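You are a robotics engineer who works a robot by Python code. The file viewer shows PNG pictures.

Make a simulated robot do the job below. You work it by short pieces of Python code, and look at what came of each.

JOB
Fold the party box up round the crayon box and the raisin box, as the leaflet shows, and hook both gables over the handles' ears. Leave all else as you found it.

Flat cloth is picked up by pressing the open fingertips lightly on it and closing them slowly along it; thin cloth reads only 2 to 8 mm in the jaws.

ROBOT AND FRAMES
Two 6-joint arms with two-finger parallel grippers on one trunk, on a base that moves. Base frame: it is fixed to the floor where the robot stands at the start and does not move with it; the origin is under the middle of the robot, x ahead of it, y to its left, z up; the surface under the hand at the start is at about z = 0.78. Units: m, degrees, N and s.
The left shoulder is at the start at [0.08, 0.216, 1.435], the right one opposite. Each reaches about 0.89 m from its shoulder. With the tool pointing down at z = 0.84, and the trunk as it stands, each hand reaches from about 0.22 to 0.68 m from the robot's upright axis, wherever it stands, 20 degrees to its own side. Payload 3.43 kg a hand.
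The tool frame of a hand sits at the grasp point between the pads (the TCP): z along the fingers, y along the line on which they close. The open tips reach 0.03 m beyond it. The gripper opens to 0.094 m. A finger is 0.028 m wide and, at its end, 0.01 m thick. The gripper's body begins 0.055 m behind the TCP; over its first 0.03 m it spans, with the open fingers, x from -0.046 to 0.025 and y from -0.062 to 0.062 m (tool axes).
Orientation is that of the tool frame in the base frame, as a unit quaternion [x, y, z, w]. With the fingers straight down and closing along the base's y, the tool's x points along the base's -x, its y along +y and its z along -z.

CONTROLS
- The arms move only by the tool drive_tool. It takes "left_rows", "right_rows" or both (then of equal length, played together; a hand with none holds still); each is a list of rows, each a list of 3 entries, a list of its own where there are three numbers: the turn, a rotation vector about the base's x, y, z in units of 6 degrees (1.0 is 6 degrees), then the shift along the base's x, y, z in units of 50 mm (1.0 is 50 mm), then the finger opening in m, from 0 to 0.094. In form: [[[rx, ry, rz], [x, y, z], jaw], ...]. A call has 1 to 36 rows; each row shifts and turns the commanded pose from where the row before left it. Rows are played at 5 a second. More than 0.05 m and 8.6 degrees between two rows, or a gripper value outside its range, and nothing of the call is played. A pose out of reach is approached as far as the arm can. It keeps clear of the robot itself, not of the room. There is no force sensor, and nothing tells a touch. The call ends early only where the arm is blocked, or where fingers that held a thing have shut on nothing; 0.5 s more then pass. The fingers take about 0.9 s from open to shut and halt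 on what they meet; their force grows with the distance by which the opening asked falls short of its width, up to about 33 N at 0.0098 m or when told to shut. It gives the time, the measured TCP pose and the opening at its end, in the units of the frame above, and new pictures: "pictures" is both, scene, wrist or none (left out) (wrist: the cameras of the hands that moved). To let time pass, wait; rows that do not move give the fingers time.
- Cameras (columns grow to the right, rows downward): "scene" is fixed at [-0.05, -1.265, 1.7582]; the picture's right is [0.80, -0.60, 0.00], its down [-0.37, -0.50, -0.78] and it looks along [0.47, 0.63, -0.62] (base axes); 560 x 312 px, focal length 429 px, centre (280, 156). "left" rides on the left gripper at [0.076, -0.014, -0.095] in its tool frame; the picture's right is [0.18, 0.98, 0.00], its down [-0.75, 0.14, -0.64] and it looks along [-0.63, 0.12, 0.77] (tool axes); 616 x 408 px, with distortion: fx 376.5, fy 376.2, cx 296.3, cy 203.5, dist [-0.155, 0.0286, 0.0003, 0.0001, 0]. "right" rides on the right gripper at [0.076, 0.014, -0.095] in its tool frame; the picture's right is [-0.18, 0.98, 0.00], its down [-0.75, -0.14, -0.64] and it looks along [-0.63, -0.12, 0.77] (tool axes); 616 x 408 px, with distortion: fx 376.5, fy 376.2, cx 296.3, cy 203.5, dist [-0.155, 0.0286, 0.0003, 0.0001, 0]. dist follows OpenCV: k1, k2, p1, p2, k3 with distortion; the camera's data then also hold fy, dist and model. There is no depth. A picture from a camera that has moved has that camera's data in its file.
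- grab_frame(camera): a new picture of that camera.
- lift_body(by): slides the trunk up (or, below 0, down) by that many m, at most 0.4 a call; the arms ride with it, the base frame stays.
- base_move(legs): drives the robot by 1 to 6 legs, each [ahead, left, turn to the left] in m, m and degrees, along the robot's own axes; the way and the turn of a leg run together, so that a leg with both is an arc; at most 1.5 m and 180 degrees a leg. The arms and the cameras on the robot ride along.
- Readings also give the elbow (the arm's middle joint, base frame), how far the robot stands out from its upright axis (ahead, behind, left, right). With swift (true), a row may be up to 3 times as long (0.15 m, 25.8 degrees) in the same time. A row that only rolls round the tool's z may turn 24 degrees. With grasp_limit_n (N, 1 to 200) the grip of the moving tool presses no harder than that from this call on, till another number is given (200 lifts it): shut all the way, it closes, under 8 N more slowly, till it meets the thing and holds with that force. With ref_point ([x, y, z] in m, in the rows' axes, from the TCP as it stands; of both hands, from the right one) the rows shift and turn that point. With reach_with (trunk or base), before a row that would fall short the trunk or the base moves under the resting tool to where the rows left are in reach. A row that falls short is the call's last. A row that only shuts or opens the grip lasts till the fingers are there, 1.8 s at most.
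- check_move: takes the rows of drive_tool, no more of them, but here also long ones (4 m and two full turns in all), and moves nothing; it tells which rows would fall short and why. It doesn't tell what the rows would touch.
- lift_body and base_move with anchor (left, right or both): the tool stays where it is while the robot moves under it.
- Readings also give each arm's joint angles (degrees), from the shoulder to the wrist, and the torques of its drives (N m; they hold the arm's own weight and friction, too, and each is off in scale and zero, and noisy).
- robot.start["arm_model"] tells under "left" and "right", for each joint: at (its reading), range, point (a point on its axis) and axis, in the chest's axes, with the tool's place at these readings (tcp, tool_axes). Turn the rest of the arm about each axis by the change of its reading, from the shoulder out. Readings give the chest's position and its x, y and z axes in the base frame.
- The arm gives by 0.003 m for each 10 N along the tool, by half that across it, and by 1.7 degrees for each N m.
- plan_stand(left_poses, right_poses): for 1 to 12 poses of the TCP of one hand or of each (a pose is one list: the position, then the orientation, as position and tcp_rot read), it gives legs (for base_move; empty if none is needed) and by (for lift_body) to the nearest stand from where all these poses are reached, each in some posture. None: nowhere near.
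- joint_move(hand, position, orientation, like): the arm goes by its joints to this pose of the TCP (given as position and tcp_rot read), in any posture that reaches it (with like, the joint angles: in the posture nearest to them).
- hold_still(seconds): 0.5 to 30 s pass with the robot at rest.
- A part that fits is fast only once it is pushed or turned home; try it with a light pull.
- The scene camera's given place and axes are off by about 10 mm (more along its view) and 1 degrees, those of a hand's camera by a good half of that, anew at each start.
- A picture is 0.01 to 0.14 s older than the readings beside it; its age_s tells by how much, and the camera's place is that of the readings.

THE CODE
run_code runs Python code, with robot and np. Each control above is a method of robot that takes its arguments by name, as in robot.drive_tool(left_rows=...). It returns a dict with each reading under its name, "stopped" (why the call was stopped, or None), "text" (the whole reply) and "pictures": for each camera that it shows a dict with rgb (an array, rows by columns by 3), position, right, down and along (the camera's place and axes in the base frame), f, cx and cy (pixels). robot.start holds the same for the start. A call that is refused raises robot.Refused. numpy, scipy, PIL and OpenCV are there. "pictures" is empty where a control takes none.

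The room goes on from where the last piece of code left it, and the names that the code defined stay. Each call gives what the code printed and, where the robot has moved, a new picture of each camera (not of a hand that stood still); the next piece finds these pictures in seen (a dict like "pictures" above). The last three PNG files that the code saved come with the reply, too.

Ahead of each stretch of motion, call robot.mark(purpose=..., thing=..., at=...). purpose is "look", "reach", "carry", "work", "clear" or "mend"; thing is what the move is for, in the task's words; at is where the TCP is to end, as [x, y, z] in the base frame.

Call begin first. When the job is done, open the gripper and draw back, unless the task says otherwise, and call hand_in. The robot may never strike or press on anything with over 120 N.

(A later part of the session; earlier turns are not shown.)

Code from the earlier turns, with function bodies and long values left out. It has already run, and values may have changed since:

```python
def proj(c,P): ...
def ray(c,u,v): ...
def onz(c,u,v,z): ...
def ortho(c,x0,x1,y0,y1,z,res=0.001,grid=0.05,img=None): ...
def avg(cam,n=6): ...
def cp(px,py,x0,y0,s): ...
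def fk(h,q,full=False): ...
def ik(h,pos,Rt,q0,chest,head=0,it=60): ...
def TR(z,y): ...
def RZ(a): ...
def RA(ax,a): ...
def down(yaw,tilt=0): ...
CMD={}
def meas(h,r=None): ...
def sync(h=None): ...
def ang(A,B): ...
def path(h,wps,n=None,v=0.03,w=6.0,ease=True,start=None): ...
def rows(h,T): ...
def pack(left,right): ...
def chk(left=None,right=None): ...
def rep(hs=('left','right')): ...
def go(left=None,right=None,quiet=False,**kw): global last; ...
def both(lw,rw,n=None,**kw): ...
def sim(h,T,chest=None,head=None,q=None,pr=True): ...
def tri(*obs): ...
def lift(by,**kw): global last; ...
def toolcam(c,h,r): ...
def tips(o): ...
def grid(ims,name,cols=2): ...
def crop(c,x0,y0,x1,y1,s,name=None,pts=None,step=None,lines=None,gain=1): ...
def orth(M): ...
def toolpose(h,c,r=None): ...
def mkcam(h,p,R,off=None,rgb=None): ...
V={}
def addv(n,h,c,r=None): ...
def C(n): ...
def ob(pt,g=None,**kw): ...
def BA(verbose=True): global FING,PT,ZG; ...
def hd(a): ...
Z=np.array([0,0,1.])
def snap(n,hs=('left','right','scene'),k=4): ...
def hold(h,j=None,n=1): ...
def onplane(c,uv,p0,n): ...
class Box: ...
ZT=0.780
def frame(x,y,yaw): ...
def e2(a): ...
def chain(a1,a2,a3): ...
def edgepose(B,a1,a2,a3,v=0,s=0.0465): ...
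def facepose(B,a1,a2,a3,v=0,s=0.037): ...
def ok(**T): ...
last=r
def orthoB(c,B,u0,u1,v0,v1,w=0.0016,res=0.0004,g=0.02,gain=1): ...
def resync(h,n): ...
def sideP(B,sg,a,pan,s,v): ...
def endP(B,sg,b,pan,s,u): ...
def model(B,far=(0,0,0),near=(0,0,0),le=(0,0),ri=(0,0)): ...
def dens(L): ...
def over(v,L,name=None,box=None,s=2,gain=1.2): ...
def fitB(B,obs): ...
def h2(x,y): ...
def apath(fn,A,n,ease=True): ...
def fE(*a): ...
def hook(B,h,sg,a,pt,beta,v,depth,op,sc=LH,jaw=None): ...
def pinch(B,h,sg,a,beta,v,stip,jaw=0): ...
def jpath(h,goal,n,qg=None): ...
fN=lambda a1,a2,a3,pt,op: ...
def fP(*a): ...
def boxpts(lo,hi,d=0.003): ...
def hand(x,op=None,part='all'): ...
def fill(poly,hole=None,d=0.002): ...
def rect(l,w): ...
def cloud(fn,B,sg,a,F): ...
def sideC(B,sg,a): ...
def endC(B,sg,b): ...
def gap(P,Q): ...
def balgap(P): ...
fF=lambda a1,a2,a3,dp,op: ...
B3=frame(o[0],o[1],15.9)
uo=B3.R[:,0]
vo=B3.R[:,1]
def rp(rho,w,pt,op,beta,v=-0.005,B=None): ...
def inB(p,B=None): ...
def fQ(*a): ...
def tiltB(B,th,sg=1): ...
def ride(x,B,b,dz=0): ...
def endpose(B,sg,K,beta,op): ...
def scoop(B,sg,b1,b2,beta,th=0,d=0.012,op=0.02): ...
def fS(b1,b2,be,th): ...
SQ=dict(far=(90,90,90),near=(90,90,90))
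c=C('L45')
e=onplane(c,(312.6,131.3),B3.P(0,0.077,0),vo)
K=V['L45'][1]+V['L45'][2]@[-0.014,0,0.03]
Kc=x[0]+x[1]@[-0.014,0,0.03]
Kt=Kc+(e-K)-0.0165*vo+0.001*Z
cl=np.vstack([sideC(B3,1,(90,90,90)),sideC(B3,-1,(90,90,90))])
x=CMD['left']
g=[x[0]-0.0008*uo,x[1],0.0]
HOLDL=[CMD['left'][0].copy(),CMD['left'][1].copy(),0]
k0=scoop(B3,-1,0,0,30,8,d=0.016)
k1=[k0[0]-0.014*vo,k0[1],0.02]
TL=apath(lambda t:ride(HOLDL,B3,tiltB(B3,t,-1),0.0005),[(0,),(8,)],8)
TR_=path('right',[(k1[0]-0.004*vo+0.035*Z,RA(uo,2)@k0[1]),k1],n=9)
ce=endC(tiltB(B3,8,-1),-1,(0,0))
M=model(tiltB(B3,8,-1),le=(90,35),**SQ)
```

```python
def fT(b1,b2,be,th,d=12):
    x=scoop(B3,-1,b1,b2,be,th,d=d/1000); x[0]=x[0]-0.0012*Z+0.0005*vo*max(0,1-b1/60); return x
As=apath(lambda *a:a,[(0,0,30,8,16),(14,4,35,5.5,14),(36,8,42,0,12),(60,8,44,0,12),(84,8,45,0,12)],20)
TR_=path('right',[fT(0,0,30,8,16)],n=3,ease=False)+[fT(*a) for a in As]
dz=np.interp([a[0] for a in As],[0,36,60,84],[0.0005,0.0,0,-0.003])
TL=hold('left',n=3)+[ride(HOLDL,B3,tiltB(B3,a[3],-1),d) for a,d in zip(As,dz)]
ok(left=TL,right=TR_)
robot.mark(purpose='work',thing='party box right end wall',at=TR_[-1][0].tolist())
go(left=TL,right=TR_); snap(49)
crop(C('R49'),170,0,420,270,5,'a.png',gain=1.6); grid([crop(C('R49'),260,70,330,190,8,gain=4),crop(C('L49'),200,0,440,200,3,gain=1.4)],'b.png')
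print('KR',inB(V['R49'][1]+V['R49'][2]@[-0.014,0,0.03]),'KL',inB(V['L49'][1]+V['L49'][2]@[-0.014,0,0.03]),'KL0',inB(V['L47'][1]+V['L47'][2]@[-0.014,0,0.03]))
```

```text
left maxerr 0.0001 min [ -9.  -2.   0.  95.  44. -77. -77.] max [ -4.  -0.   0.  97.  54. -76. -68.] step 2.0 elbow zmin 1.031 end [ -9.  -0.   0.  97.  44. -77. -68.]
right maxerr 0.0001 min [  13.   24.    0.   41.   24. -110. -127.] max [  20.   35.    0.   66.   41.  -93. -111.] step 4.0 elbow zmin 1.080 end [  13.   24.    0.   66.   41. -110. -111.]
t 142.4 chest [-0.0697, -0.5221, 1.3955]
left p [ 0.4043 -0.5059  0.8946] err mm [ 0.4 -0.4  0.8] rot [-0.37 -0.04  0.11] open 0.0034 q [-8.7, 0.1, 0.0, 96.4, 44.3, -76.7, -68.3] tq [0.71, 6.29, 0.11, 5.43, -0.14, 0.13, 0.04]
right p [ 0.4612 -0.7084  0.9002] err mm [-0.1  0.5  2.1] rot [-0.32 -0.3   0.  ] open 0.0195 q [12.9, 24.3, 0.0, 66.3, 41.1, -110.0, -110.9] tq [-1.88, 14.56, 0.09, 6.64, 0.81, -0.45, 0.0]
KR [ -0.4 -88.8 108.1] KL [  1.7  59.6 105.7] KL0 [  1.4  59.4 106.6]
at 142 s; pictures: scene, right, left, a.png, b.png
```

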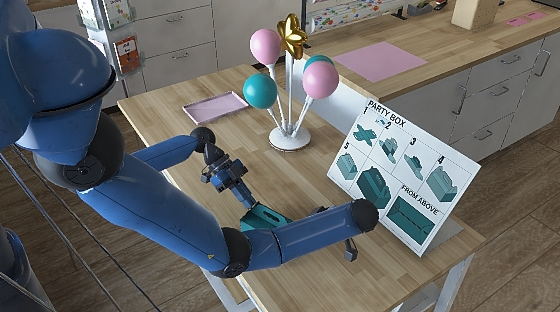

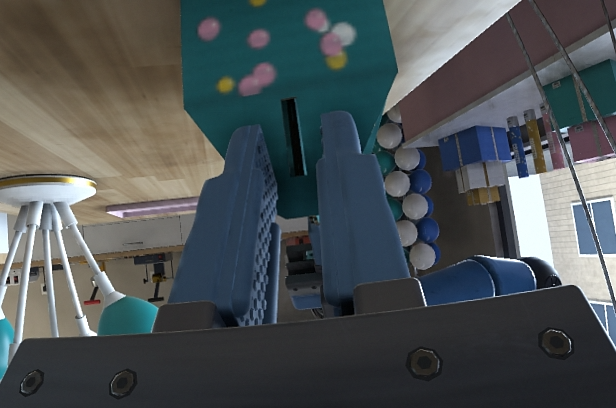

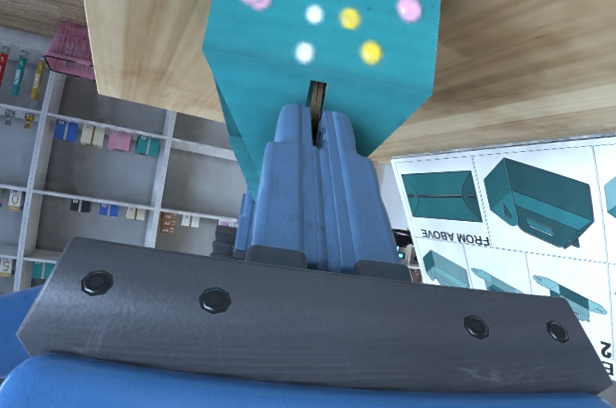

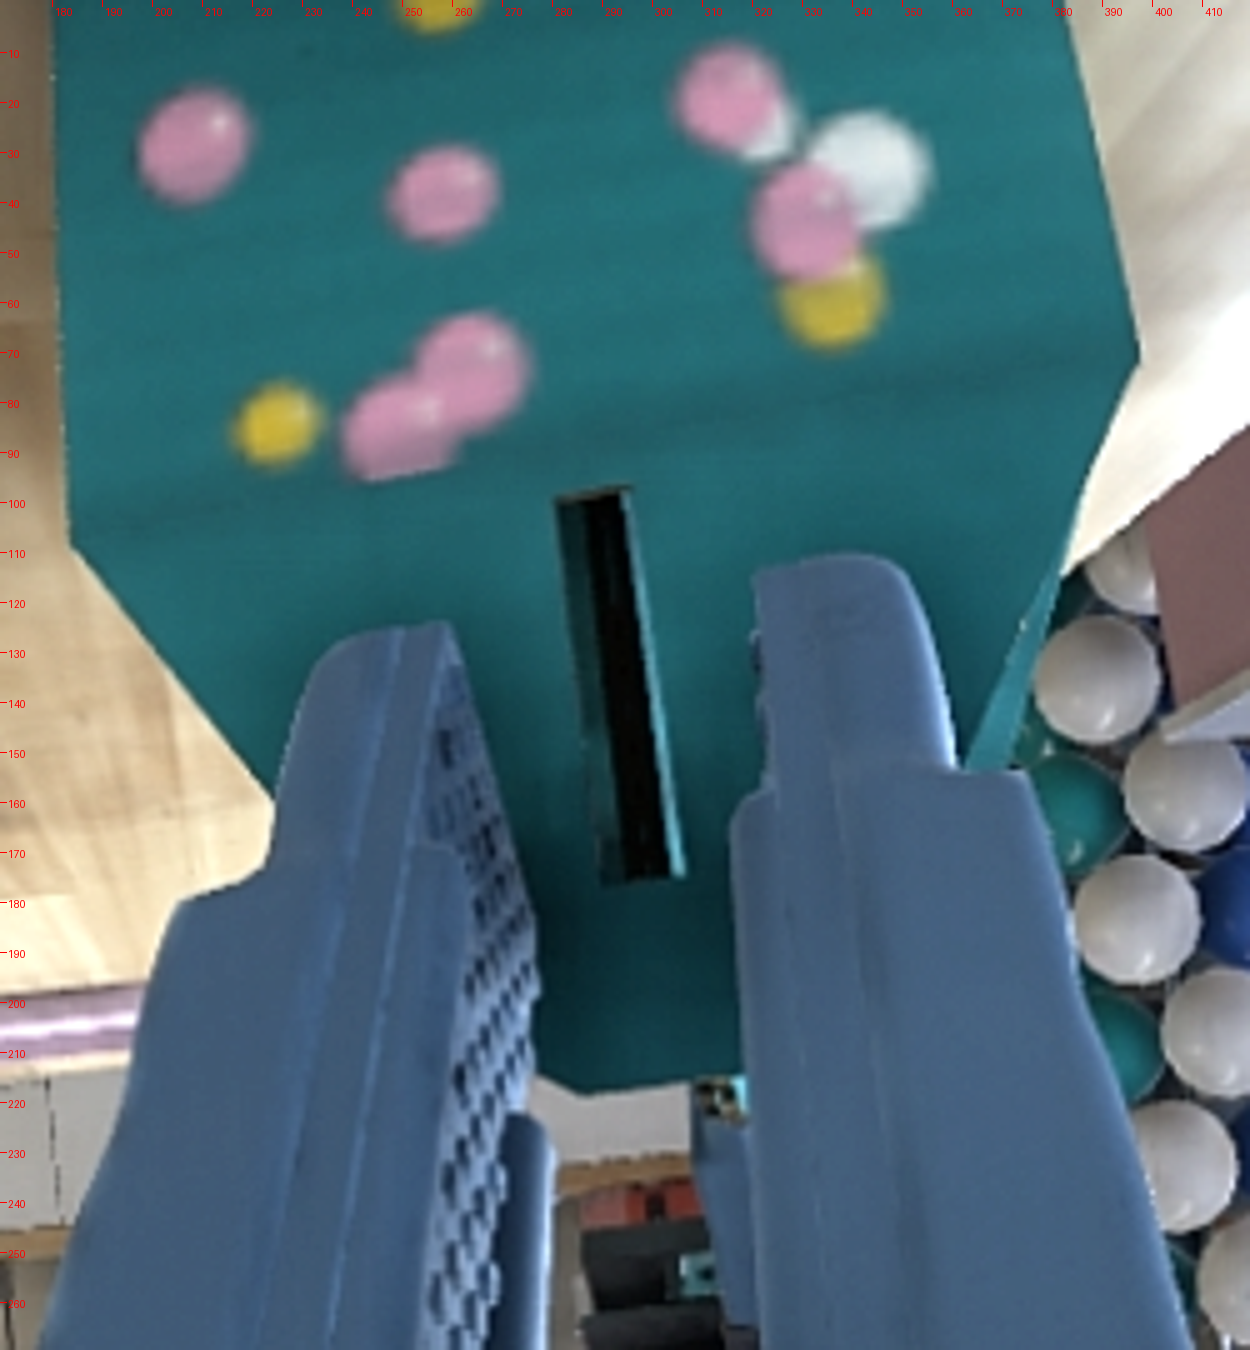

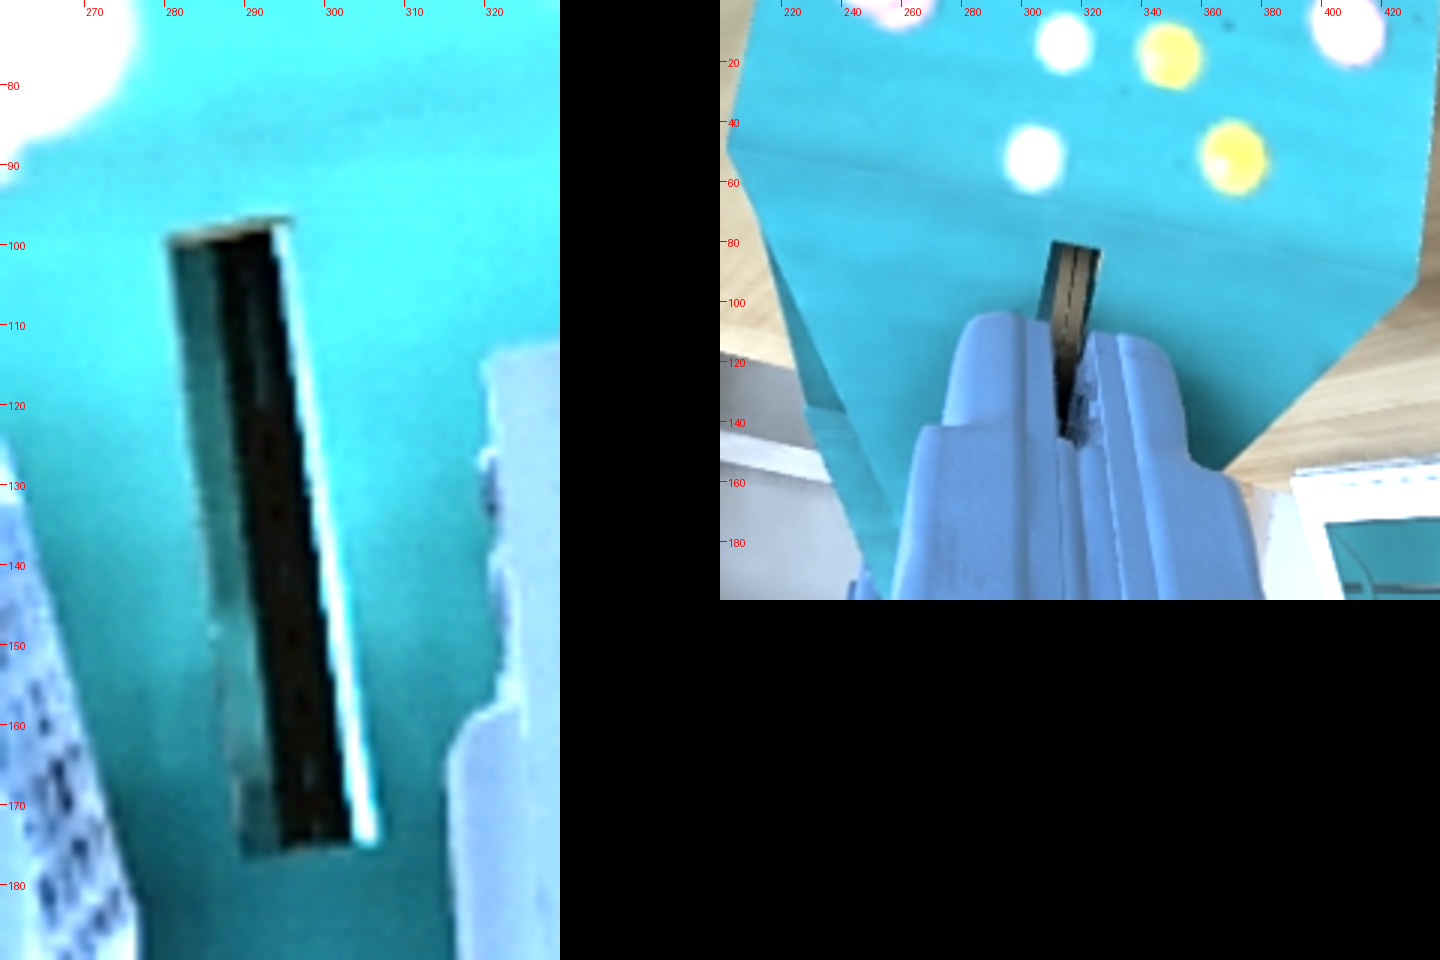

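```python
TL=path('left',[(CMD['left'][0]-0.003*Z-0.0003*uo,)],n=4)
TR_=apath(fT,[(84,8,45,0),(87,8,45,0)],4)
robot.mark(purpose='work',thing='party box right gable',at=fT(90,38,47,0)[0].tolist())
go(left=TL,right=TR_); snap(50)
def show(n):
    grid([crop(C('R%d'%n),255,70,335,230,6,gain=3.2),crop(C('L%d'%n),200,0,440,200,3,gain=1.4)],'b.png')
    print('KR',inB(V['R%d'%n][1]+V['R%d'%n][2]@[-0.014,0,0.03]),'KL',inB(V['L%d'%n][1]+V['L%d'%n][2]@[-0.014,0,0.03]))
show(50)
```

```text
t 143.4 chest [-0.0696, -0.5224, 1.3955]
left p [ 0.4041 -0.507   0.8945] err mm [ 0.5 -1.4  3.7] rot [-0.4  -0.08  0.04] open 0.0034 q [-8.6, 0.0, 0.0, 96.1, 44.5, -76.5, -68.7] tq [0.64, 5.26, 0.45, 5.15, -0.29, 0.01, 0.04]
right p [ 0.459  -0.7029  0.9004] err mm [-0.8  0.6  2.1] rot [-0.22 -0.24  0.12] open 0.0195 q [12.3, 23.8, 0.0, 67.0, 41.3, -109.8, -110.3] tq [-1.83, 13.86, -0.1, 6.64, 0.76, -0.35, -0.02]
KR [ -1.5 -82.4 108.5] KL [  1.1  59.3 105. ]
at 143 s; pictures: scene, right, b.png
```

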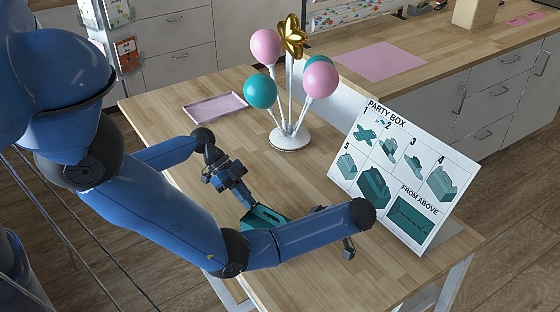

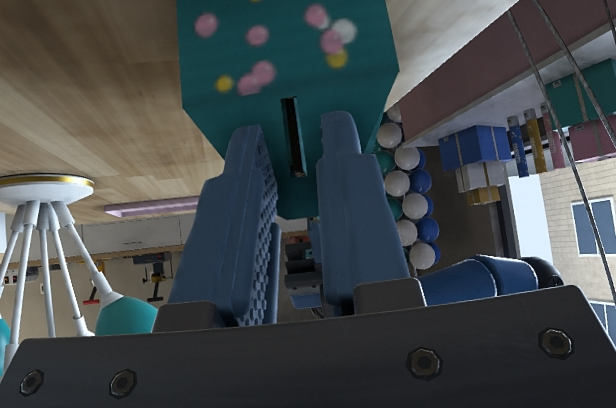

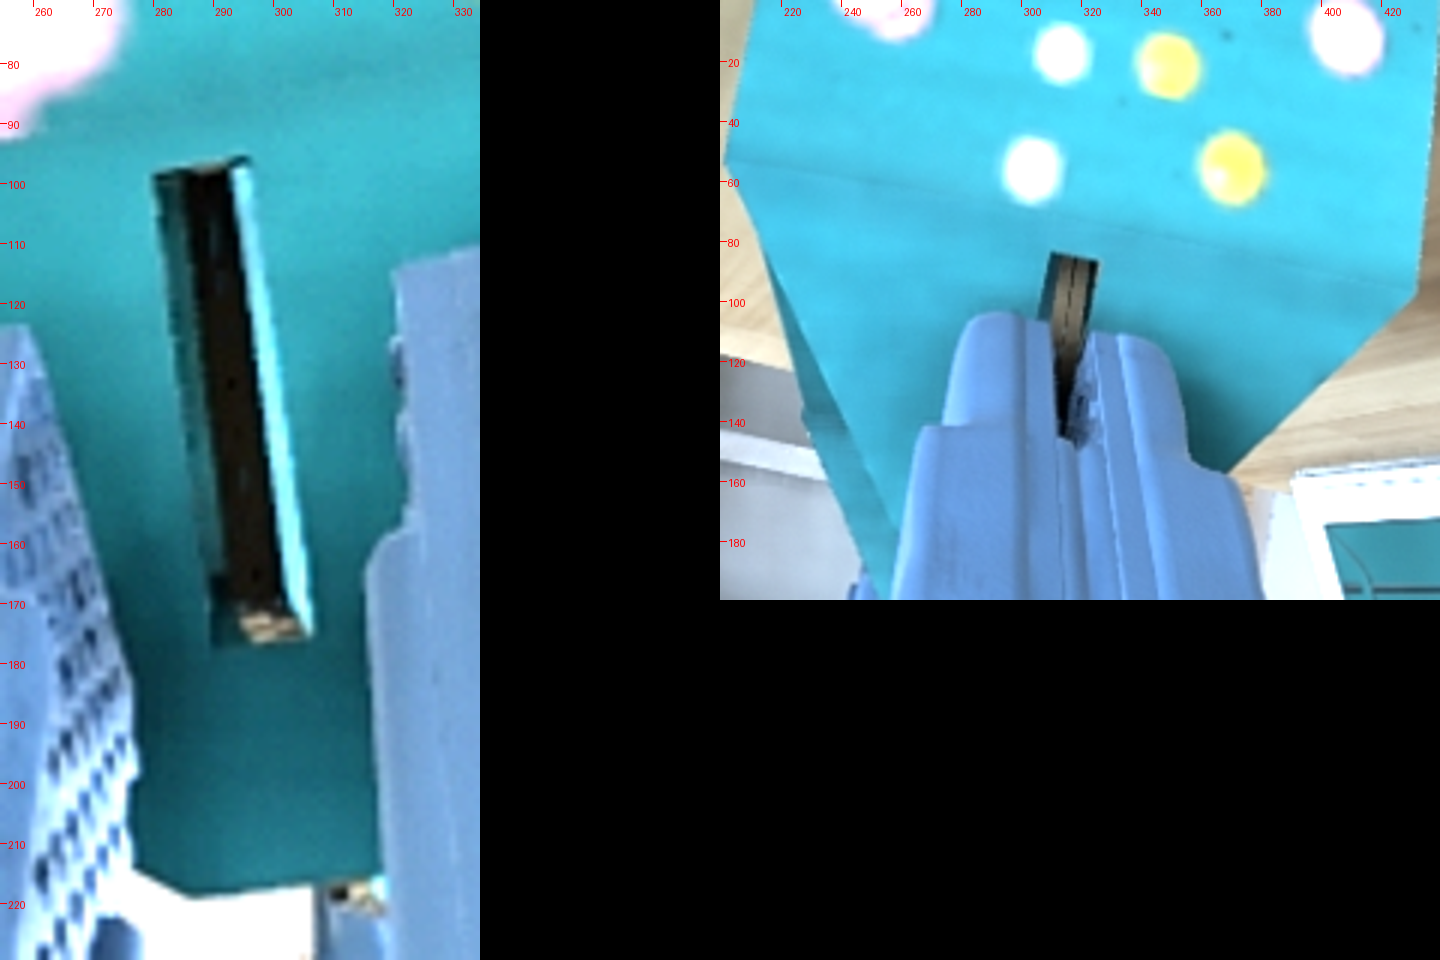

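```python
TL=path('left',[(CMD['left'][0]-0.0018*Z-0.0008*uo,)],n=3)
TR_=hold('right',n=2)+apath(fT,[(87,8,45,0),(90,10,45,0),(90,22,45,0)],7)
ok(left=TL,right=TR_)
go(left=TL,right=TR_); snap(51); show(51)
```

```text
left maxerr 0.0000 min [ -9.  -0.   0.  96.  44. -76. -69.] max [ -9.  -0.   0.  96.  44. -76. -69.] step 0.0 elbow zmin 1.033 end [ -9.  -0.   0.  96.  44. -76. -69.]
right maxerr 0.0001 min [  11.   23.    0.   66.   41. -109. -111.] max [  12.   24.    0.   67.   42. -109. -109.] step 0.0 elbow zmin 1.076 end [  11.   23.    0.   67.   42. -109. -109.]
t 145.7 chest [-0.0696, -0.5222, 1.3955]
left p [ 0.4028 -0.5063  0.8907] err mm [-0.  -0.5  1.7] rot [-0.4  -0.08  0.04] open 0.0034 q [-8.7, -0.2, 0.0, 96.0, 44.4, -76.2, -68.8] tq [0.6, 6.02, 0.33, 4.87, -0.02, 0.09, -0.04]
right p [ 0.4552 -0.6893  0.8982] err mm [-0.6  0.4  1.8] rot [-0.33 -0.21  0.21] open 0.0195 q [10.9, 22.7, 0.0, 68.3, 41.7, -109.1, -109.0] tq [-2.52, 14.2, -0.09, 6.37, 0.92, -0.33, 0.0]
KR [ -0.2 -67.5 106.4] KL [ -0.6  59.8 101.4]
at 146 s; pictures: scene, right, b.png
```

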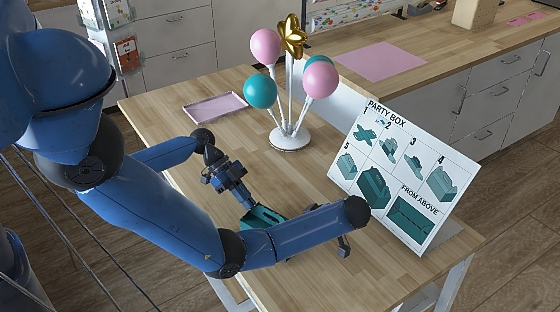

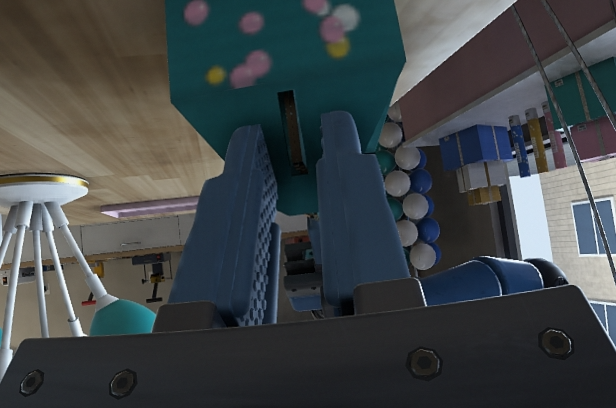

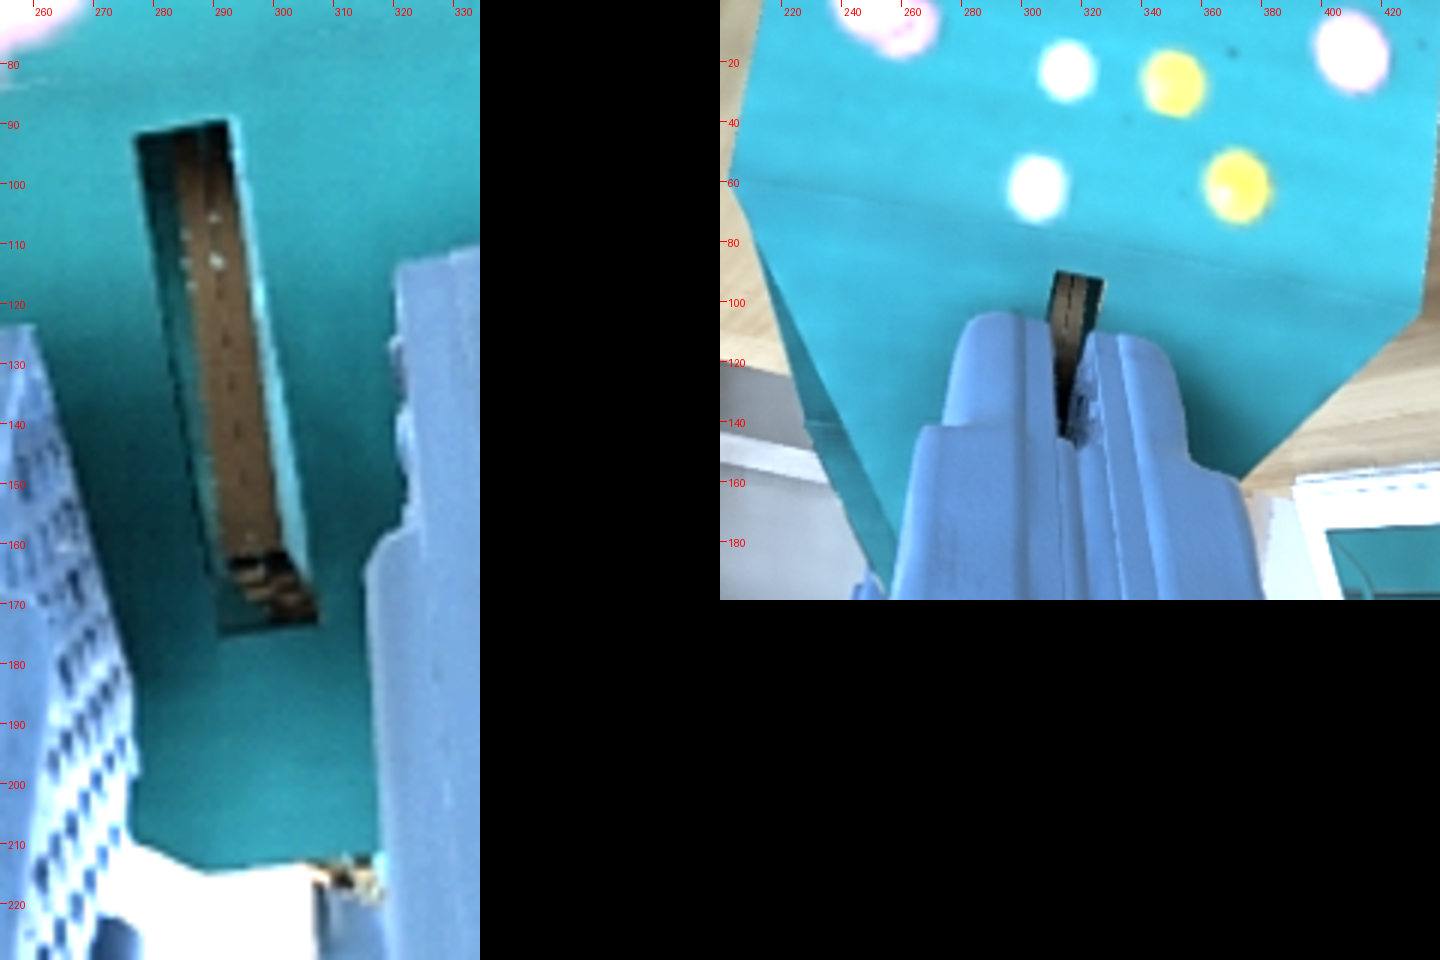

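```python
TR_=apath(fT,[(90,22,45,0),(90,30,46,0),(90,37.5,47,0)],6)
ok(right=TR_)
go(right=TR_); snap(52); rep(['left']); show(52)
```

```text
right maxerr 0.0000 min [  11.   23.    0.   66.   42. -109. -110.] max [  11.   23.    0.   67.   44. -108. -109.] step 0.0 elbow zmin 1.076 end [  11.   23.    0.   66.   44. -108. -110.]
t 147.2 chest [-0.0697, -0.5222, 1.3955]
right p [ 0.4526 -0.6812  0.892 ] err mm [-0.9  0.3  1.2] rot [-0.13  0.    0.15] open 0.0195 q [10.5, 22.6, 0.0, 66.5, 43.4, -108.2, -109.3] tq [-2.2, 13.07, -0.02, 6.64, 0.79, -0.42, 0.01]
left p [ 0.4029 -0.5062  0.8902] err mm [ 0.1 -0.4  1.2] rot [-0.3  -0.02 -0.07] open 0.0034 q [-8.7, -0.1, 0.0, 95.8, 44.5, -76.2, -68.9] tq [0.03, 6.21, 0.09, 5.07, -0.16, 0.14, 0.05]
KR [ -1.8 -59.5 101.8] KL [ -0.5  59.9 101.1]
at 147 s; pictures: scene, right, b.png
```

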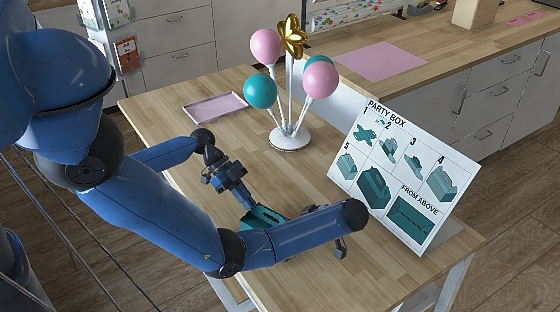

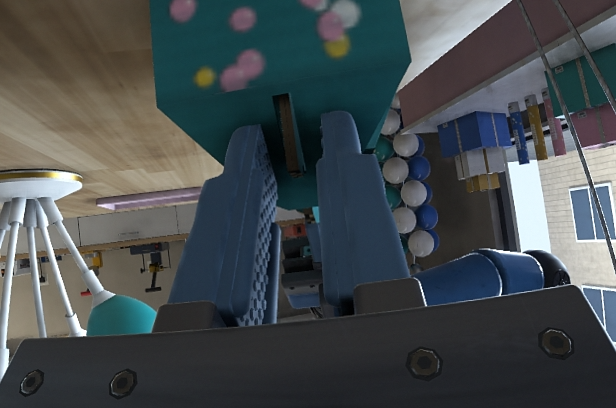

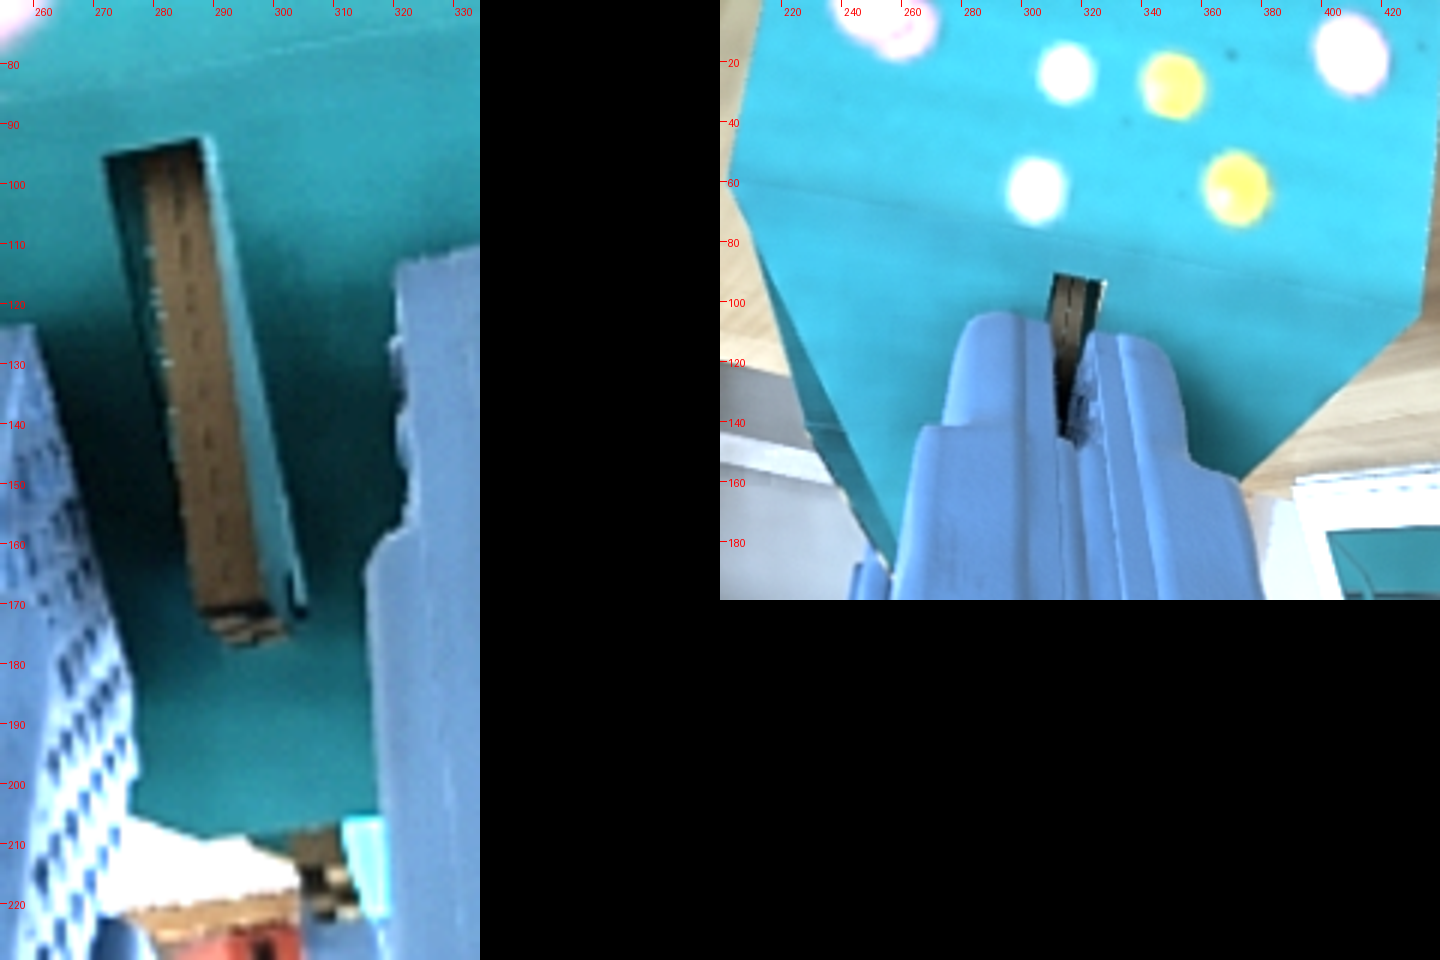

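```python
TL=path('left',[(HOLDL[0]-0.0005*Z-0.0005*uo,)],n=5)
x=CMD['right']
TR_=hold('right',n=5)+path('right',[(x[0]-0.010*vo+0.016*Z,)],n=4)
ok(left=TL,right=TR_)
robot.mark(purpose='clear',thing='party box right gable',at=TR_[-1][0].tolist())
go(left=TL,right=TR_); snap(53); show(53)
```

```text
left maxerr 0.0000 min [ -9.  -0.   0.  96.  44. -77. -69.] max [ -9.  -0.   0.  97.  44. -76. -68.] step 0.0 elbow zmin 1.033 end [ -9.  -0.   0.  97.  44. -77. -68.]
right maxerr 0.0000 min [  11.   23.    0.   65.   44. -110. -110.] max [  12.   23.    0.   68.   44. -108. -109.] step 1.0 elbow zmin 1.076 end [  12.   23.    0.   68.   44. -110. -109.]
t 149.3 chest [-0.0681, -0.5214, 1.3945]
left p [ 0.4036 -0.5056  0.8956] err mm [ 0.2  0.  -0.7] rot [0.21 0.3  0.08] open 0.0034 q [-8.8, 0.0, 0.0, 96.8, 43.8, -77.0, -67.8] tq [0.26, 9.36, 0.14, 8.29, 0.99, 0.54, 0.02]
right p [ 0.4569 -0.6909  0.9085] err mm [0.7 0.2 1.7] rot [-0.13  0.    0.15] open 0.0195 q [11.5, 23.2, 0.0, 68.5, 43.8, -110.8, -108.2] tq [-1.5, 14.47, -0.02, 6.41, 0.75, -0.43, -0.02]
KR [ -0.4 -69.6 117.8] KL [  0.9  59.7 105.9]
at 149 s; pictures: scene, right, left, b.png
```

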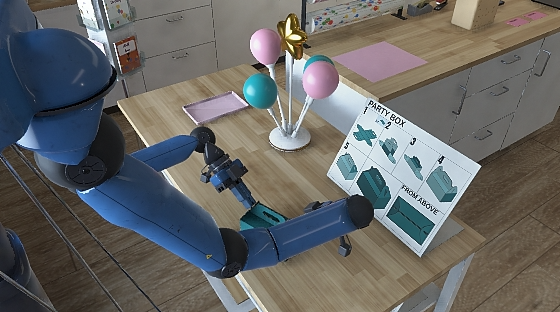

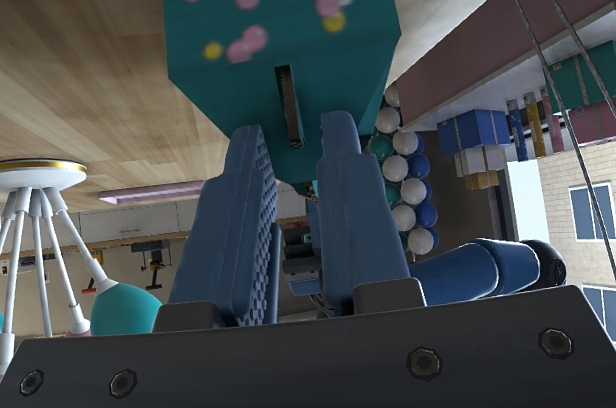

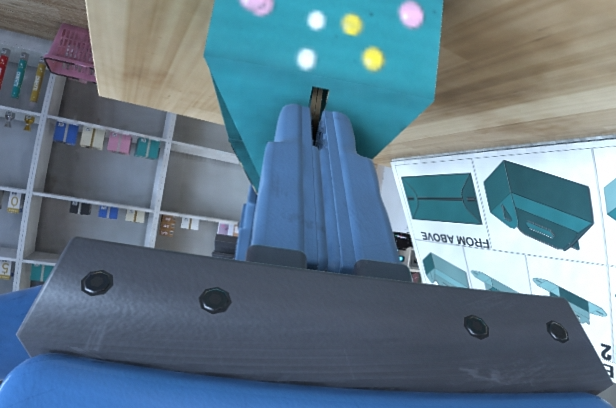

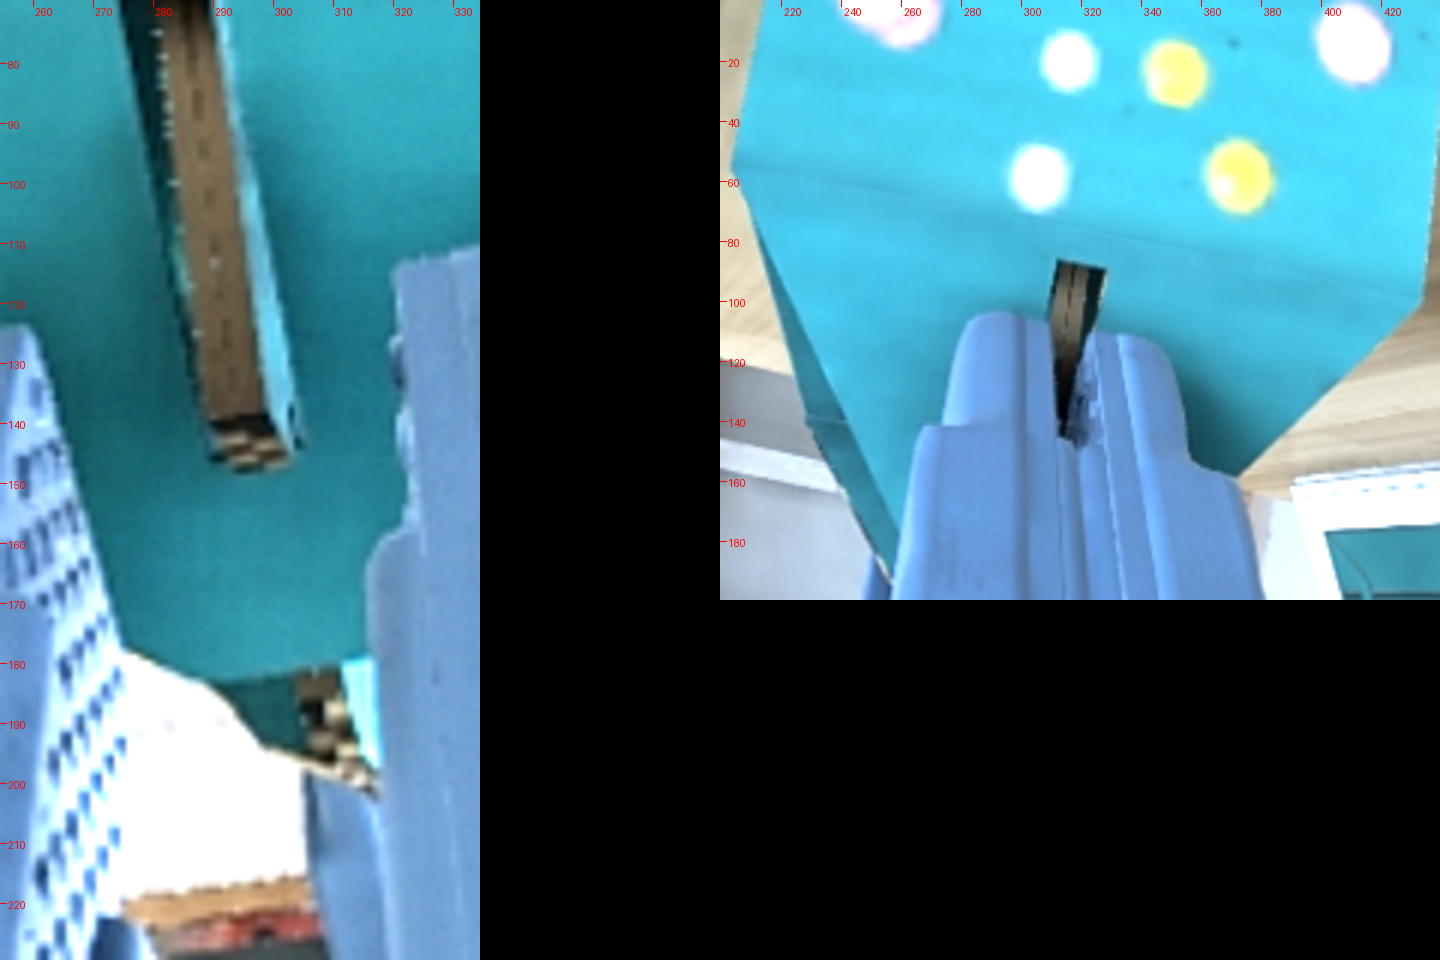

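```python
for n,pts in [('R52',[('ear',(293.5,170.5),-.077),('slotb',(280.5,93.5),-.0795),('slote',(305,172.5),-.061)]),('R53',[('ear',(293.7,138.8),-.077),('slotb',(282,66),-.0795),('slote',(305,144),-.062)]),('L45',[('ear',(312.6,131.3),.077),('slotb',(322,56),.0795),('slote',(299.5,129.5),.062)]),('L43',[('ear',(313,160.5),.077),('slotb',(321,88.7),.0795),('slote',(297,164),.061)]),('L47',[('slotb',(319,79.5),.0795)]),('L52',[('slotb',(319,91.5),.0795)]),('L53',[('slotb',(320,87.5),.0795)])]:
    print(n,[(a,inB(onplane(C(n),p,B3.P(0,v,0),vo)).tolist()) for a,p,v in pts])
grid([crop(C('R52'),270,145,320,195,12,gain=3.2),crop(C('R53'),270,115,320,165,12,gain=3.2),crop(C('L43'),285,140,335,190,12,gain=2.2),crop(C('L45'),285,110,335,160,12,gain=1.8)],'a.png')
crop(C('R53'),150,0,430,230,4,'b.png',gain=2.5)
```

```text
R52 [('ear', [-0.6, -77.0, 99.4]), ('slotb', [0.0, -79.5, 72.4]), ('slote', [-3.0, -61.0, 98.5])]
R53 [('ear', [0.3, -77.0, 102.1]), ('slotb', [0.7, -79.5, 74.1]), ('slote', [-2.4, -62.0, 101.5])]
L45 [('ear', [1.4, 77.0, 105.3]), ('slotb', [0.5, 79.5, 74.6]), ('slote', [-2.3, 62.0, 101.6])]
L43 [('ear', [1.7, 77.0, 101.7]), ('slotb', [0.6, 79.5, 75.1]), ('slote', [-2.2, 61.0, 101.3])]
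L47 [('slotb', [0.5, 79.5, 75.5])]
L52 [('slotb', [-0.6, 79.5, 74.3])]
L53 [('slotb', [0.8, 79.5, 77.7])]
at 149 s; pictures: a.png, b.png
```

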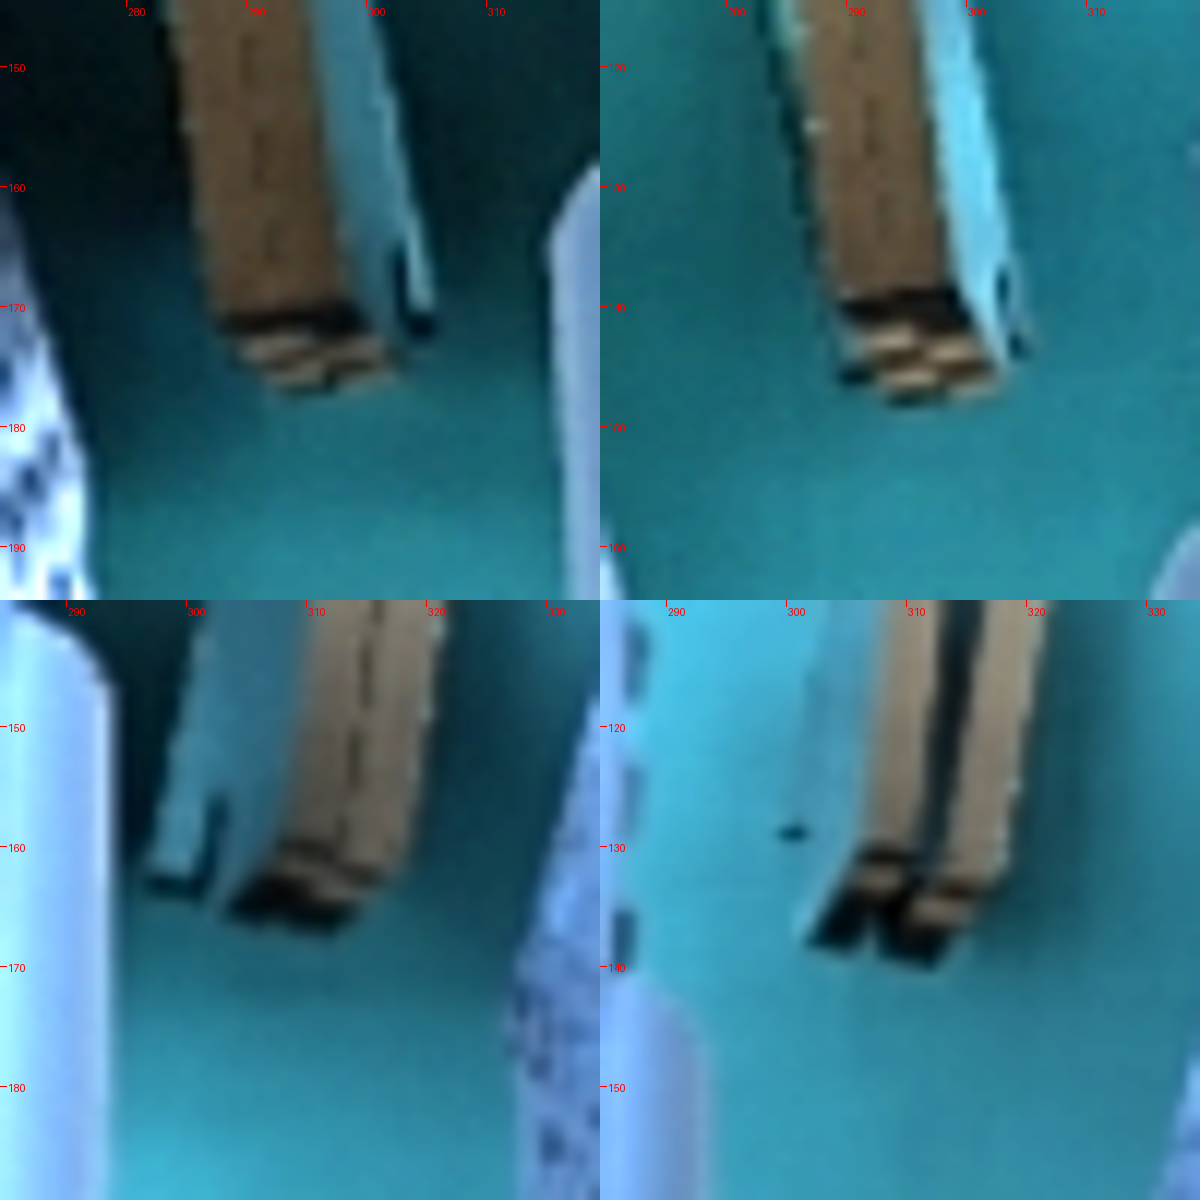

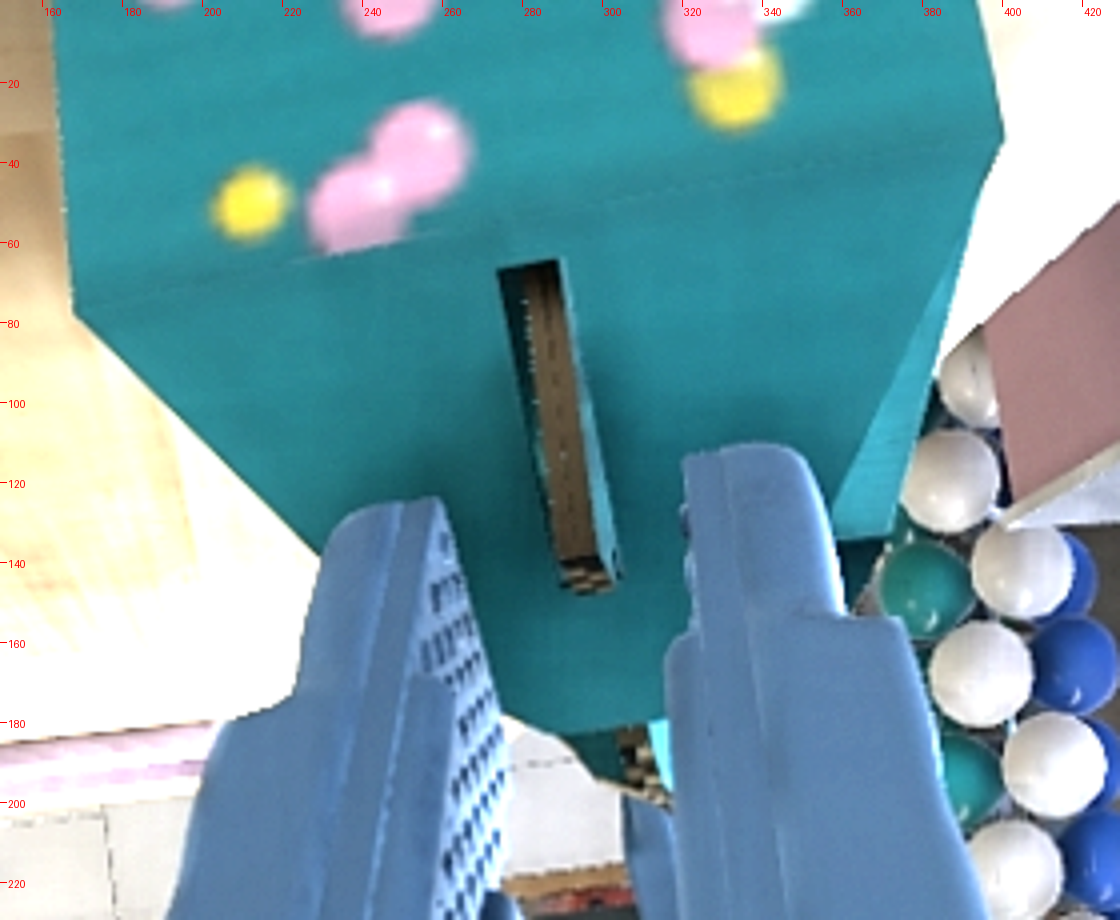

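```python
def roofp(w): return rp(36,w,90,72,15,v=0.028)
TR_=path('right',[(CMD['right'][0]+0.012*Z+0.02*vo,RA(uo,-10)@CMD['right'][1],0.07),roofp(90),roofp(77)],n=13)
for i in range(5): TR_[i][2]=0.072
for x in TR_: x[2]=0.072
TR_+=path('right',[roofp(70.6)],n=4,start=TR_[-1],ease=False)
Bu=frame(B3.o[0],B3.o[1],B3.yaw); Bu.o[2]+=0.0025
cl=np.vstack([sideC(Bu,1,(90,90,90)),sideC(Bu,-1,(90,90,90)),endC(Bu,1,(90,34)),endC(Bu,-1,(90,34))]); HL_=hand(CMD['left'],0.004)
ops=np.minimum(0.072,0.02+np.maximum(0,np.arange(17)-1)*0.016)
print([(gap(hand(x,o),cl),gap(hand(x,o),HL_)) for x,o in zip(TR_,ops)])
ok(right=TR_)
assert min(gap(hand(x,o),cl) for x,o in list(zip(TR_,ops))[:11])>=5
robot.mark(purpose='work',thing='party box gables and ears',at=TR_[-1][0].tolist())
go(right=TR_); snap(54); rep(['left'])
print('R tip',inB(V['R54'][1]+V['R54'][2]@[0.014,0,0.03]))
grid([crop(C('L%d'%n),260,30,380,170,4,gain=1.3) for n in (47,53,54)],'a.png',3)
```

```text
[(9, 128), (9, 125), (12, 121), (12, 116), (11, 108), (16, 93), (24, 74), (28, 56), (24, 41), (20, 33), (16, 31), (10, 32), (1, 33), (1, 33), (1, 33), (0, 34), (1, 34)]
right maxerr 0.0001 min [ -14.   14.    0.   71.   15. -111. -107.] max [  11.   22.    0.   91.   43. -101.  -88.] step 4.0 elbow zmin 1.051 end [ -14.   14.    0.   88.   15. -101.  -88.]
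t 152.9 chest [-0.0684, -0.5213, 1.3946]
right p [ 0.4221 -0.5744  0.8825] err mm [-0.9  0.2  3.9] rot [-0.4  -0.02  0.  ] open 0.0722 q [-14.7, 13.6, 0.0, 88.2, 15.0, -101.7, -88.0] tq [-2.46, 9.94, 0.04, 5.19, 0.19, 0.07, -0.08]
left p [ 0.4033 -0.5062  0.8945] err mm [-0.1 -0.6 -1.8] rot [0.21 0.3  0.08] open 0.0034 q [-8.9, -0.1, 0.0, 96.7, 43.7, -76.9, -67.9] tq [-0.14, 10.02, 0.08, 9.12, 1.63, 0.75, 0.0]
R tip [-0.7 13.8 69.9]
at 153 s; pictures: scene, right, a.png
```

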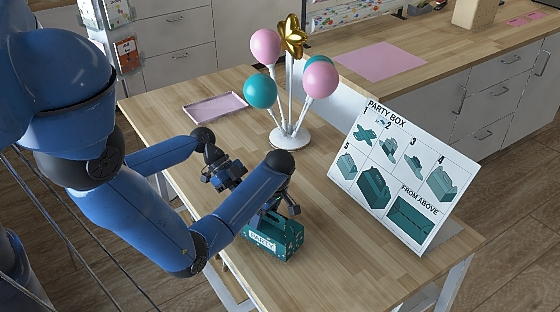

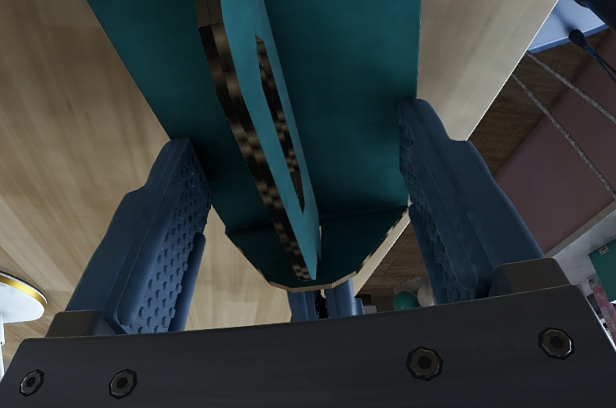

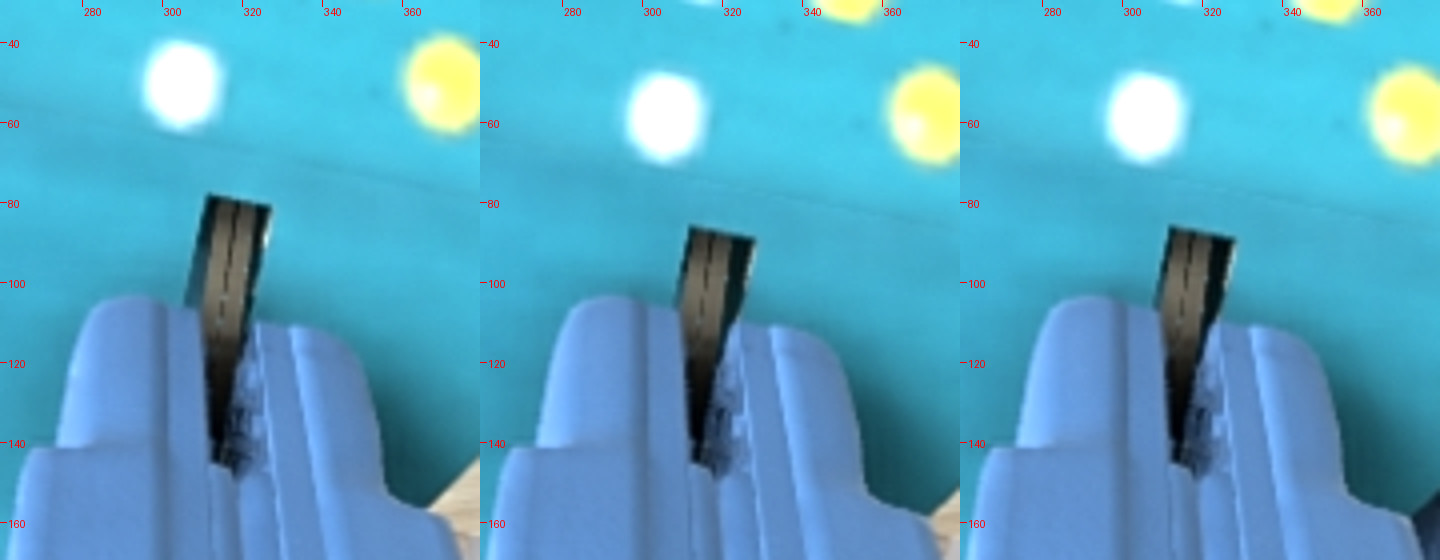

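```python
g=fT(90,30,47,0); pre_=[g[0]-0.006*vo+0.016*Z,g[1],0.02]
TR_=path('right',[roofp(92),(pre_[0]+0.014*Z+0.022*vo,RA(uo,-10)@g[1],0.06),(pre_[0],pre_[1],0.02)],n=14)
TR_+=[pre_]*2+path('right',[g],n=4,start=pre_)
print([(gap(hand(x),cl),round(x[2],3)) for x in TR_])
ok(right=TR_)
assert min(gap(hand(x),cl) for x in TR_[2:15])>=4
robot.mark(purpose='mend',thing='party box right gable',at=g[0].tolist())
go(right=TR_); snap(55); rep(['left'])
def show2(n):
    grid([crop(C('R%d'%n),260,80,330,200,7,gain=3.2),crop(C('L%d'%n),270,40,360,160,7,gain=1.3)],'a.png')
    print('KR',inB(V['R%d'%n][1]+V['R%d'%n][2]@[-0.014,0,0.03]),'KL',inB(V['L%d'%n][1]+V['L%d'%n][2]@[-0.014,0,0.03]))
show2(55)
```

```text
[(4, 0.072), (14, 0.072), (19, 0.071), (24, 0.07), (29, 0.068), (30, 0.066), (21, 0.064), (13, 0.063), (13, 0.061), (16, 0.055), (15, 0.044), (15, 0.034), (13, 0.026), (10, 0.02), (10, 0.02), (10, 0.02), (9, 0.02), (9, 0.02), (5, 0.02), (2, 0.02)]
right maxerr 0.0001 min [ -14.   14.    0.   66.   15. -112. -110.] max [  12.   23.    0.   91.   44. -103.  -87.] step 4.0 elbow zmin 1.051 end [  11.   23.    0.   66.   44. -109. -110.]
t 157.4 chest [-0.0682, -0.5214, 1.3945]
right p [ 0.4551 -0.6844  0.8953] err mm [0.5 1.1 2. ] rot [-0.28 -0.02  0.16] open 0.0202 q [10.9, 22.9, 0.0, 66.6, 43.4, -108.8, -109.4] tq [-1.41, 14.42, -0.28, 6.21, 0.67, -0.3, -0.11]
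left p [ 0.4044 -0.5061  0.8954] err mm [ 1.  -0.5 -0.9] rot [ 0.1   0.32 -0.02] open 0.0034 q [-8.8, 0.0, 0.0, 96.8, 43.8, -77.0, -67.9] tq [0.39, 9.01, 0.41, 8.1, 1.01, 0.55, 0.05]
KR [ -0.2 -63.4 104.6] KL [  1.2  60.2 105.9]
at 157 s; pictures: scene, right, a.png
```

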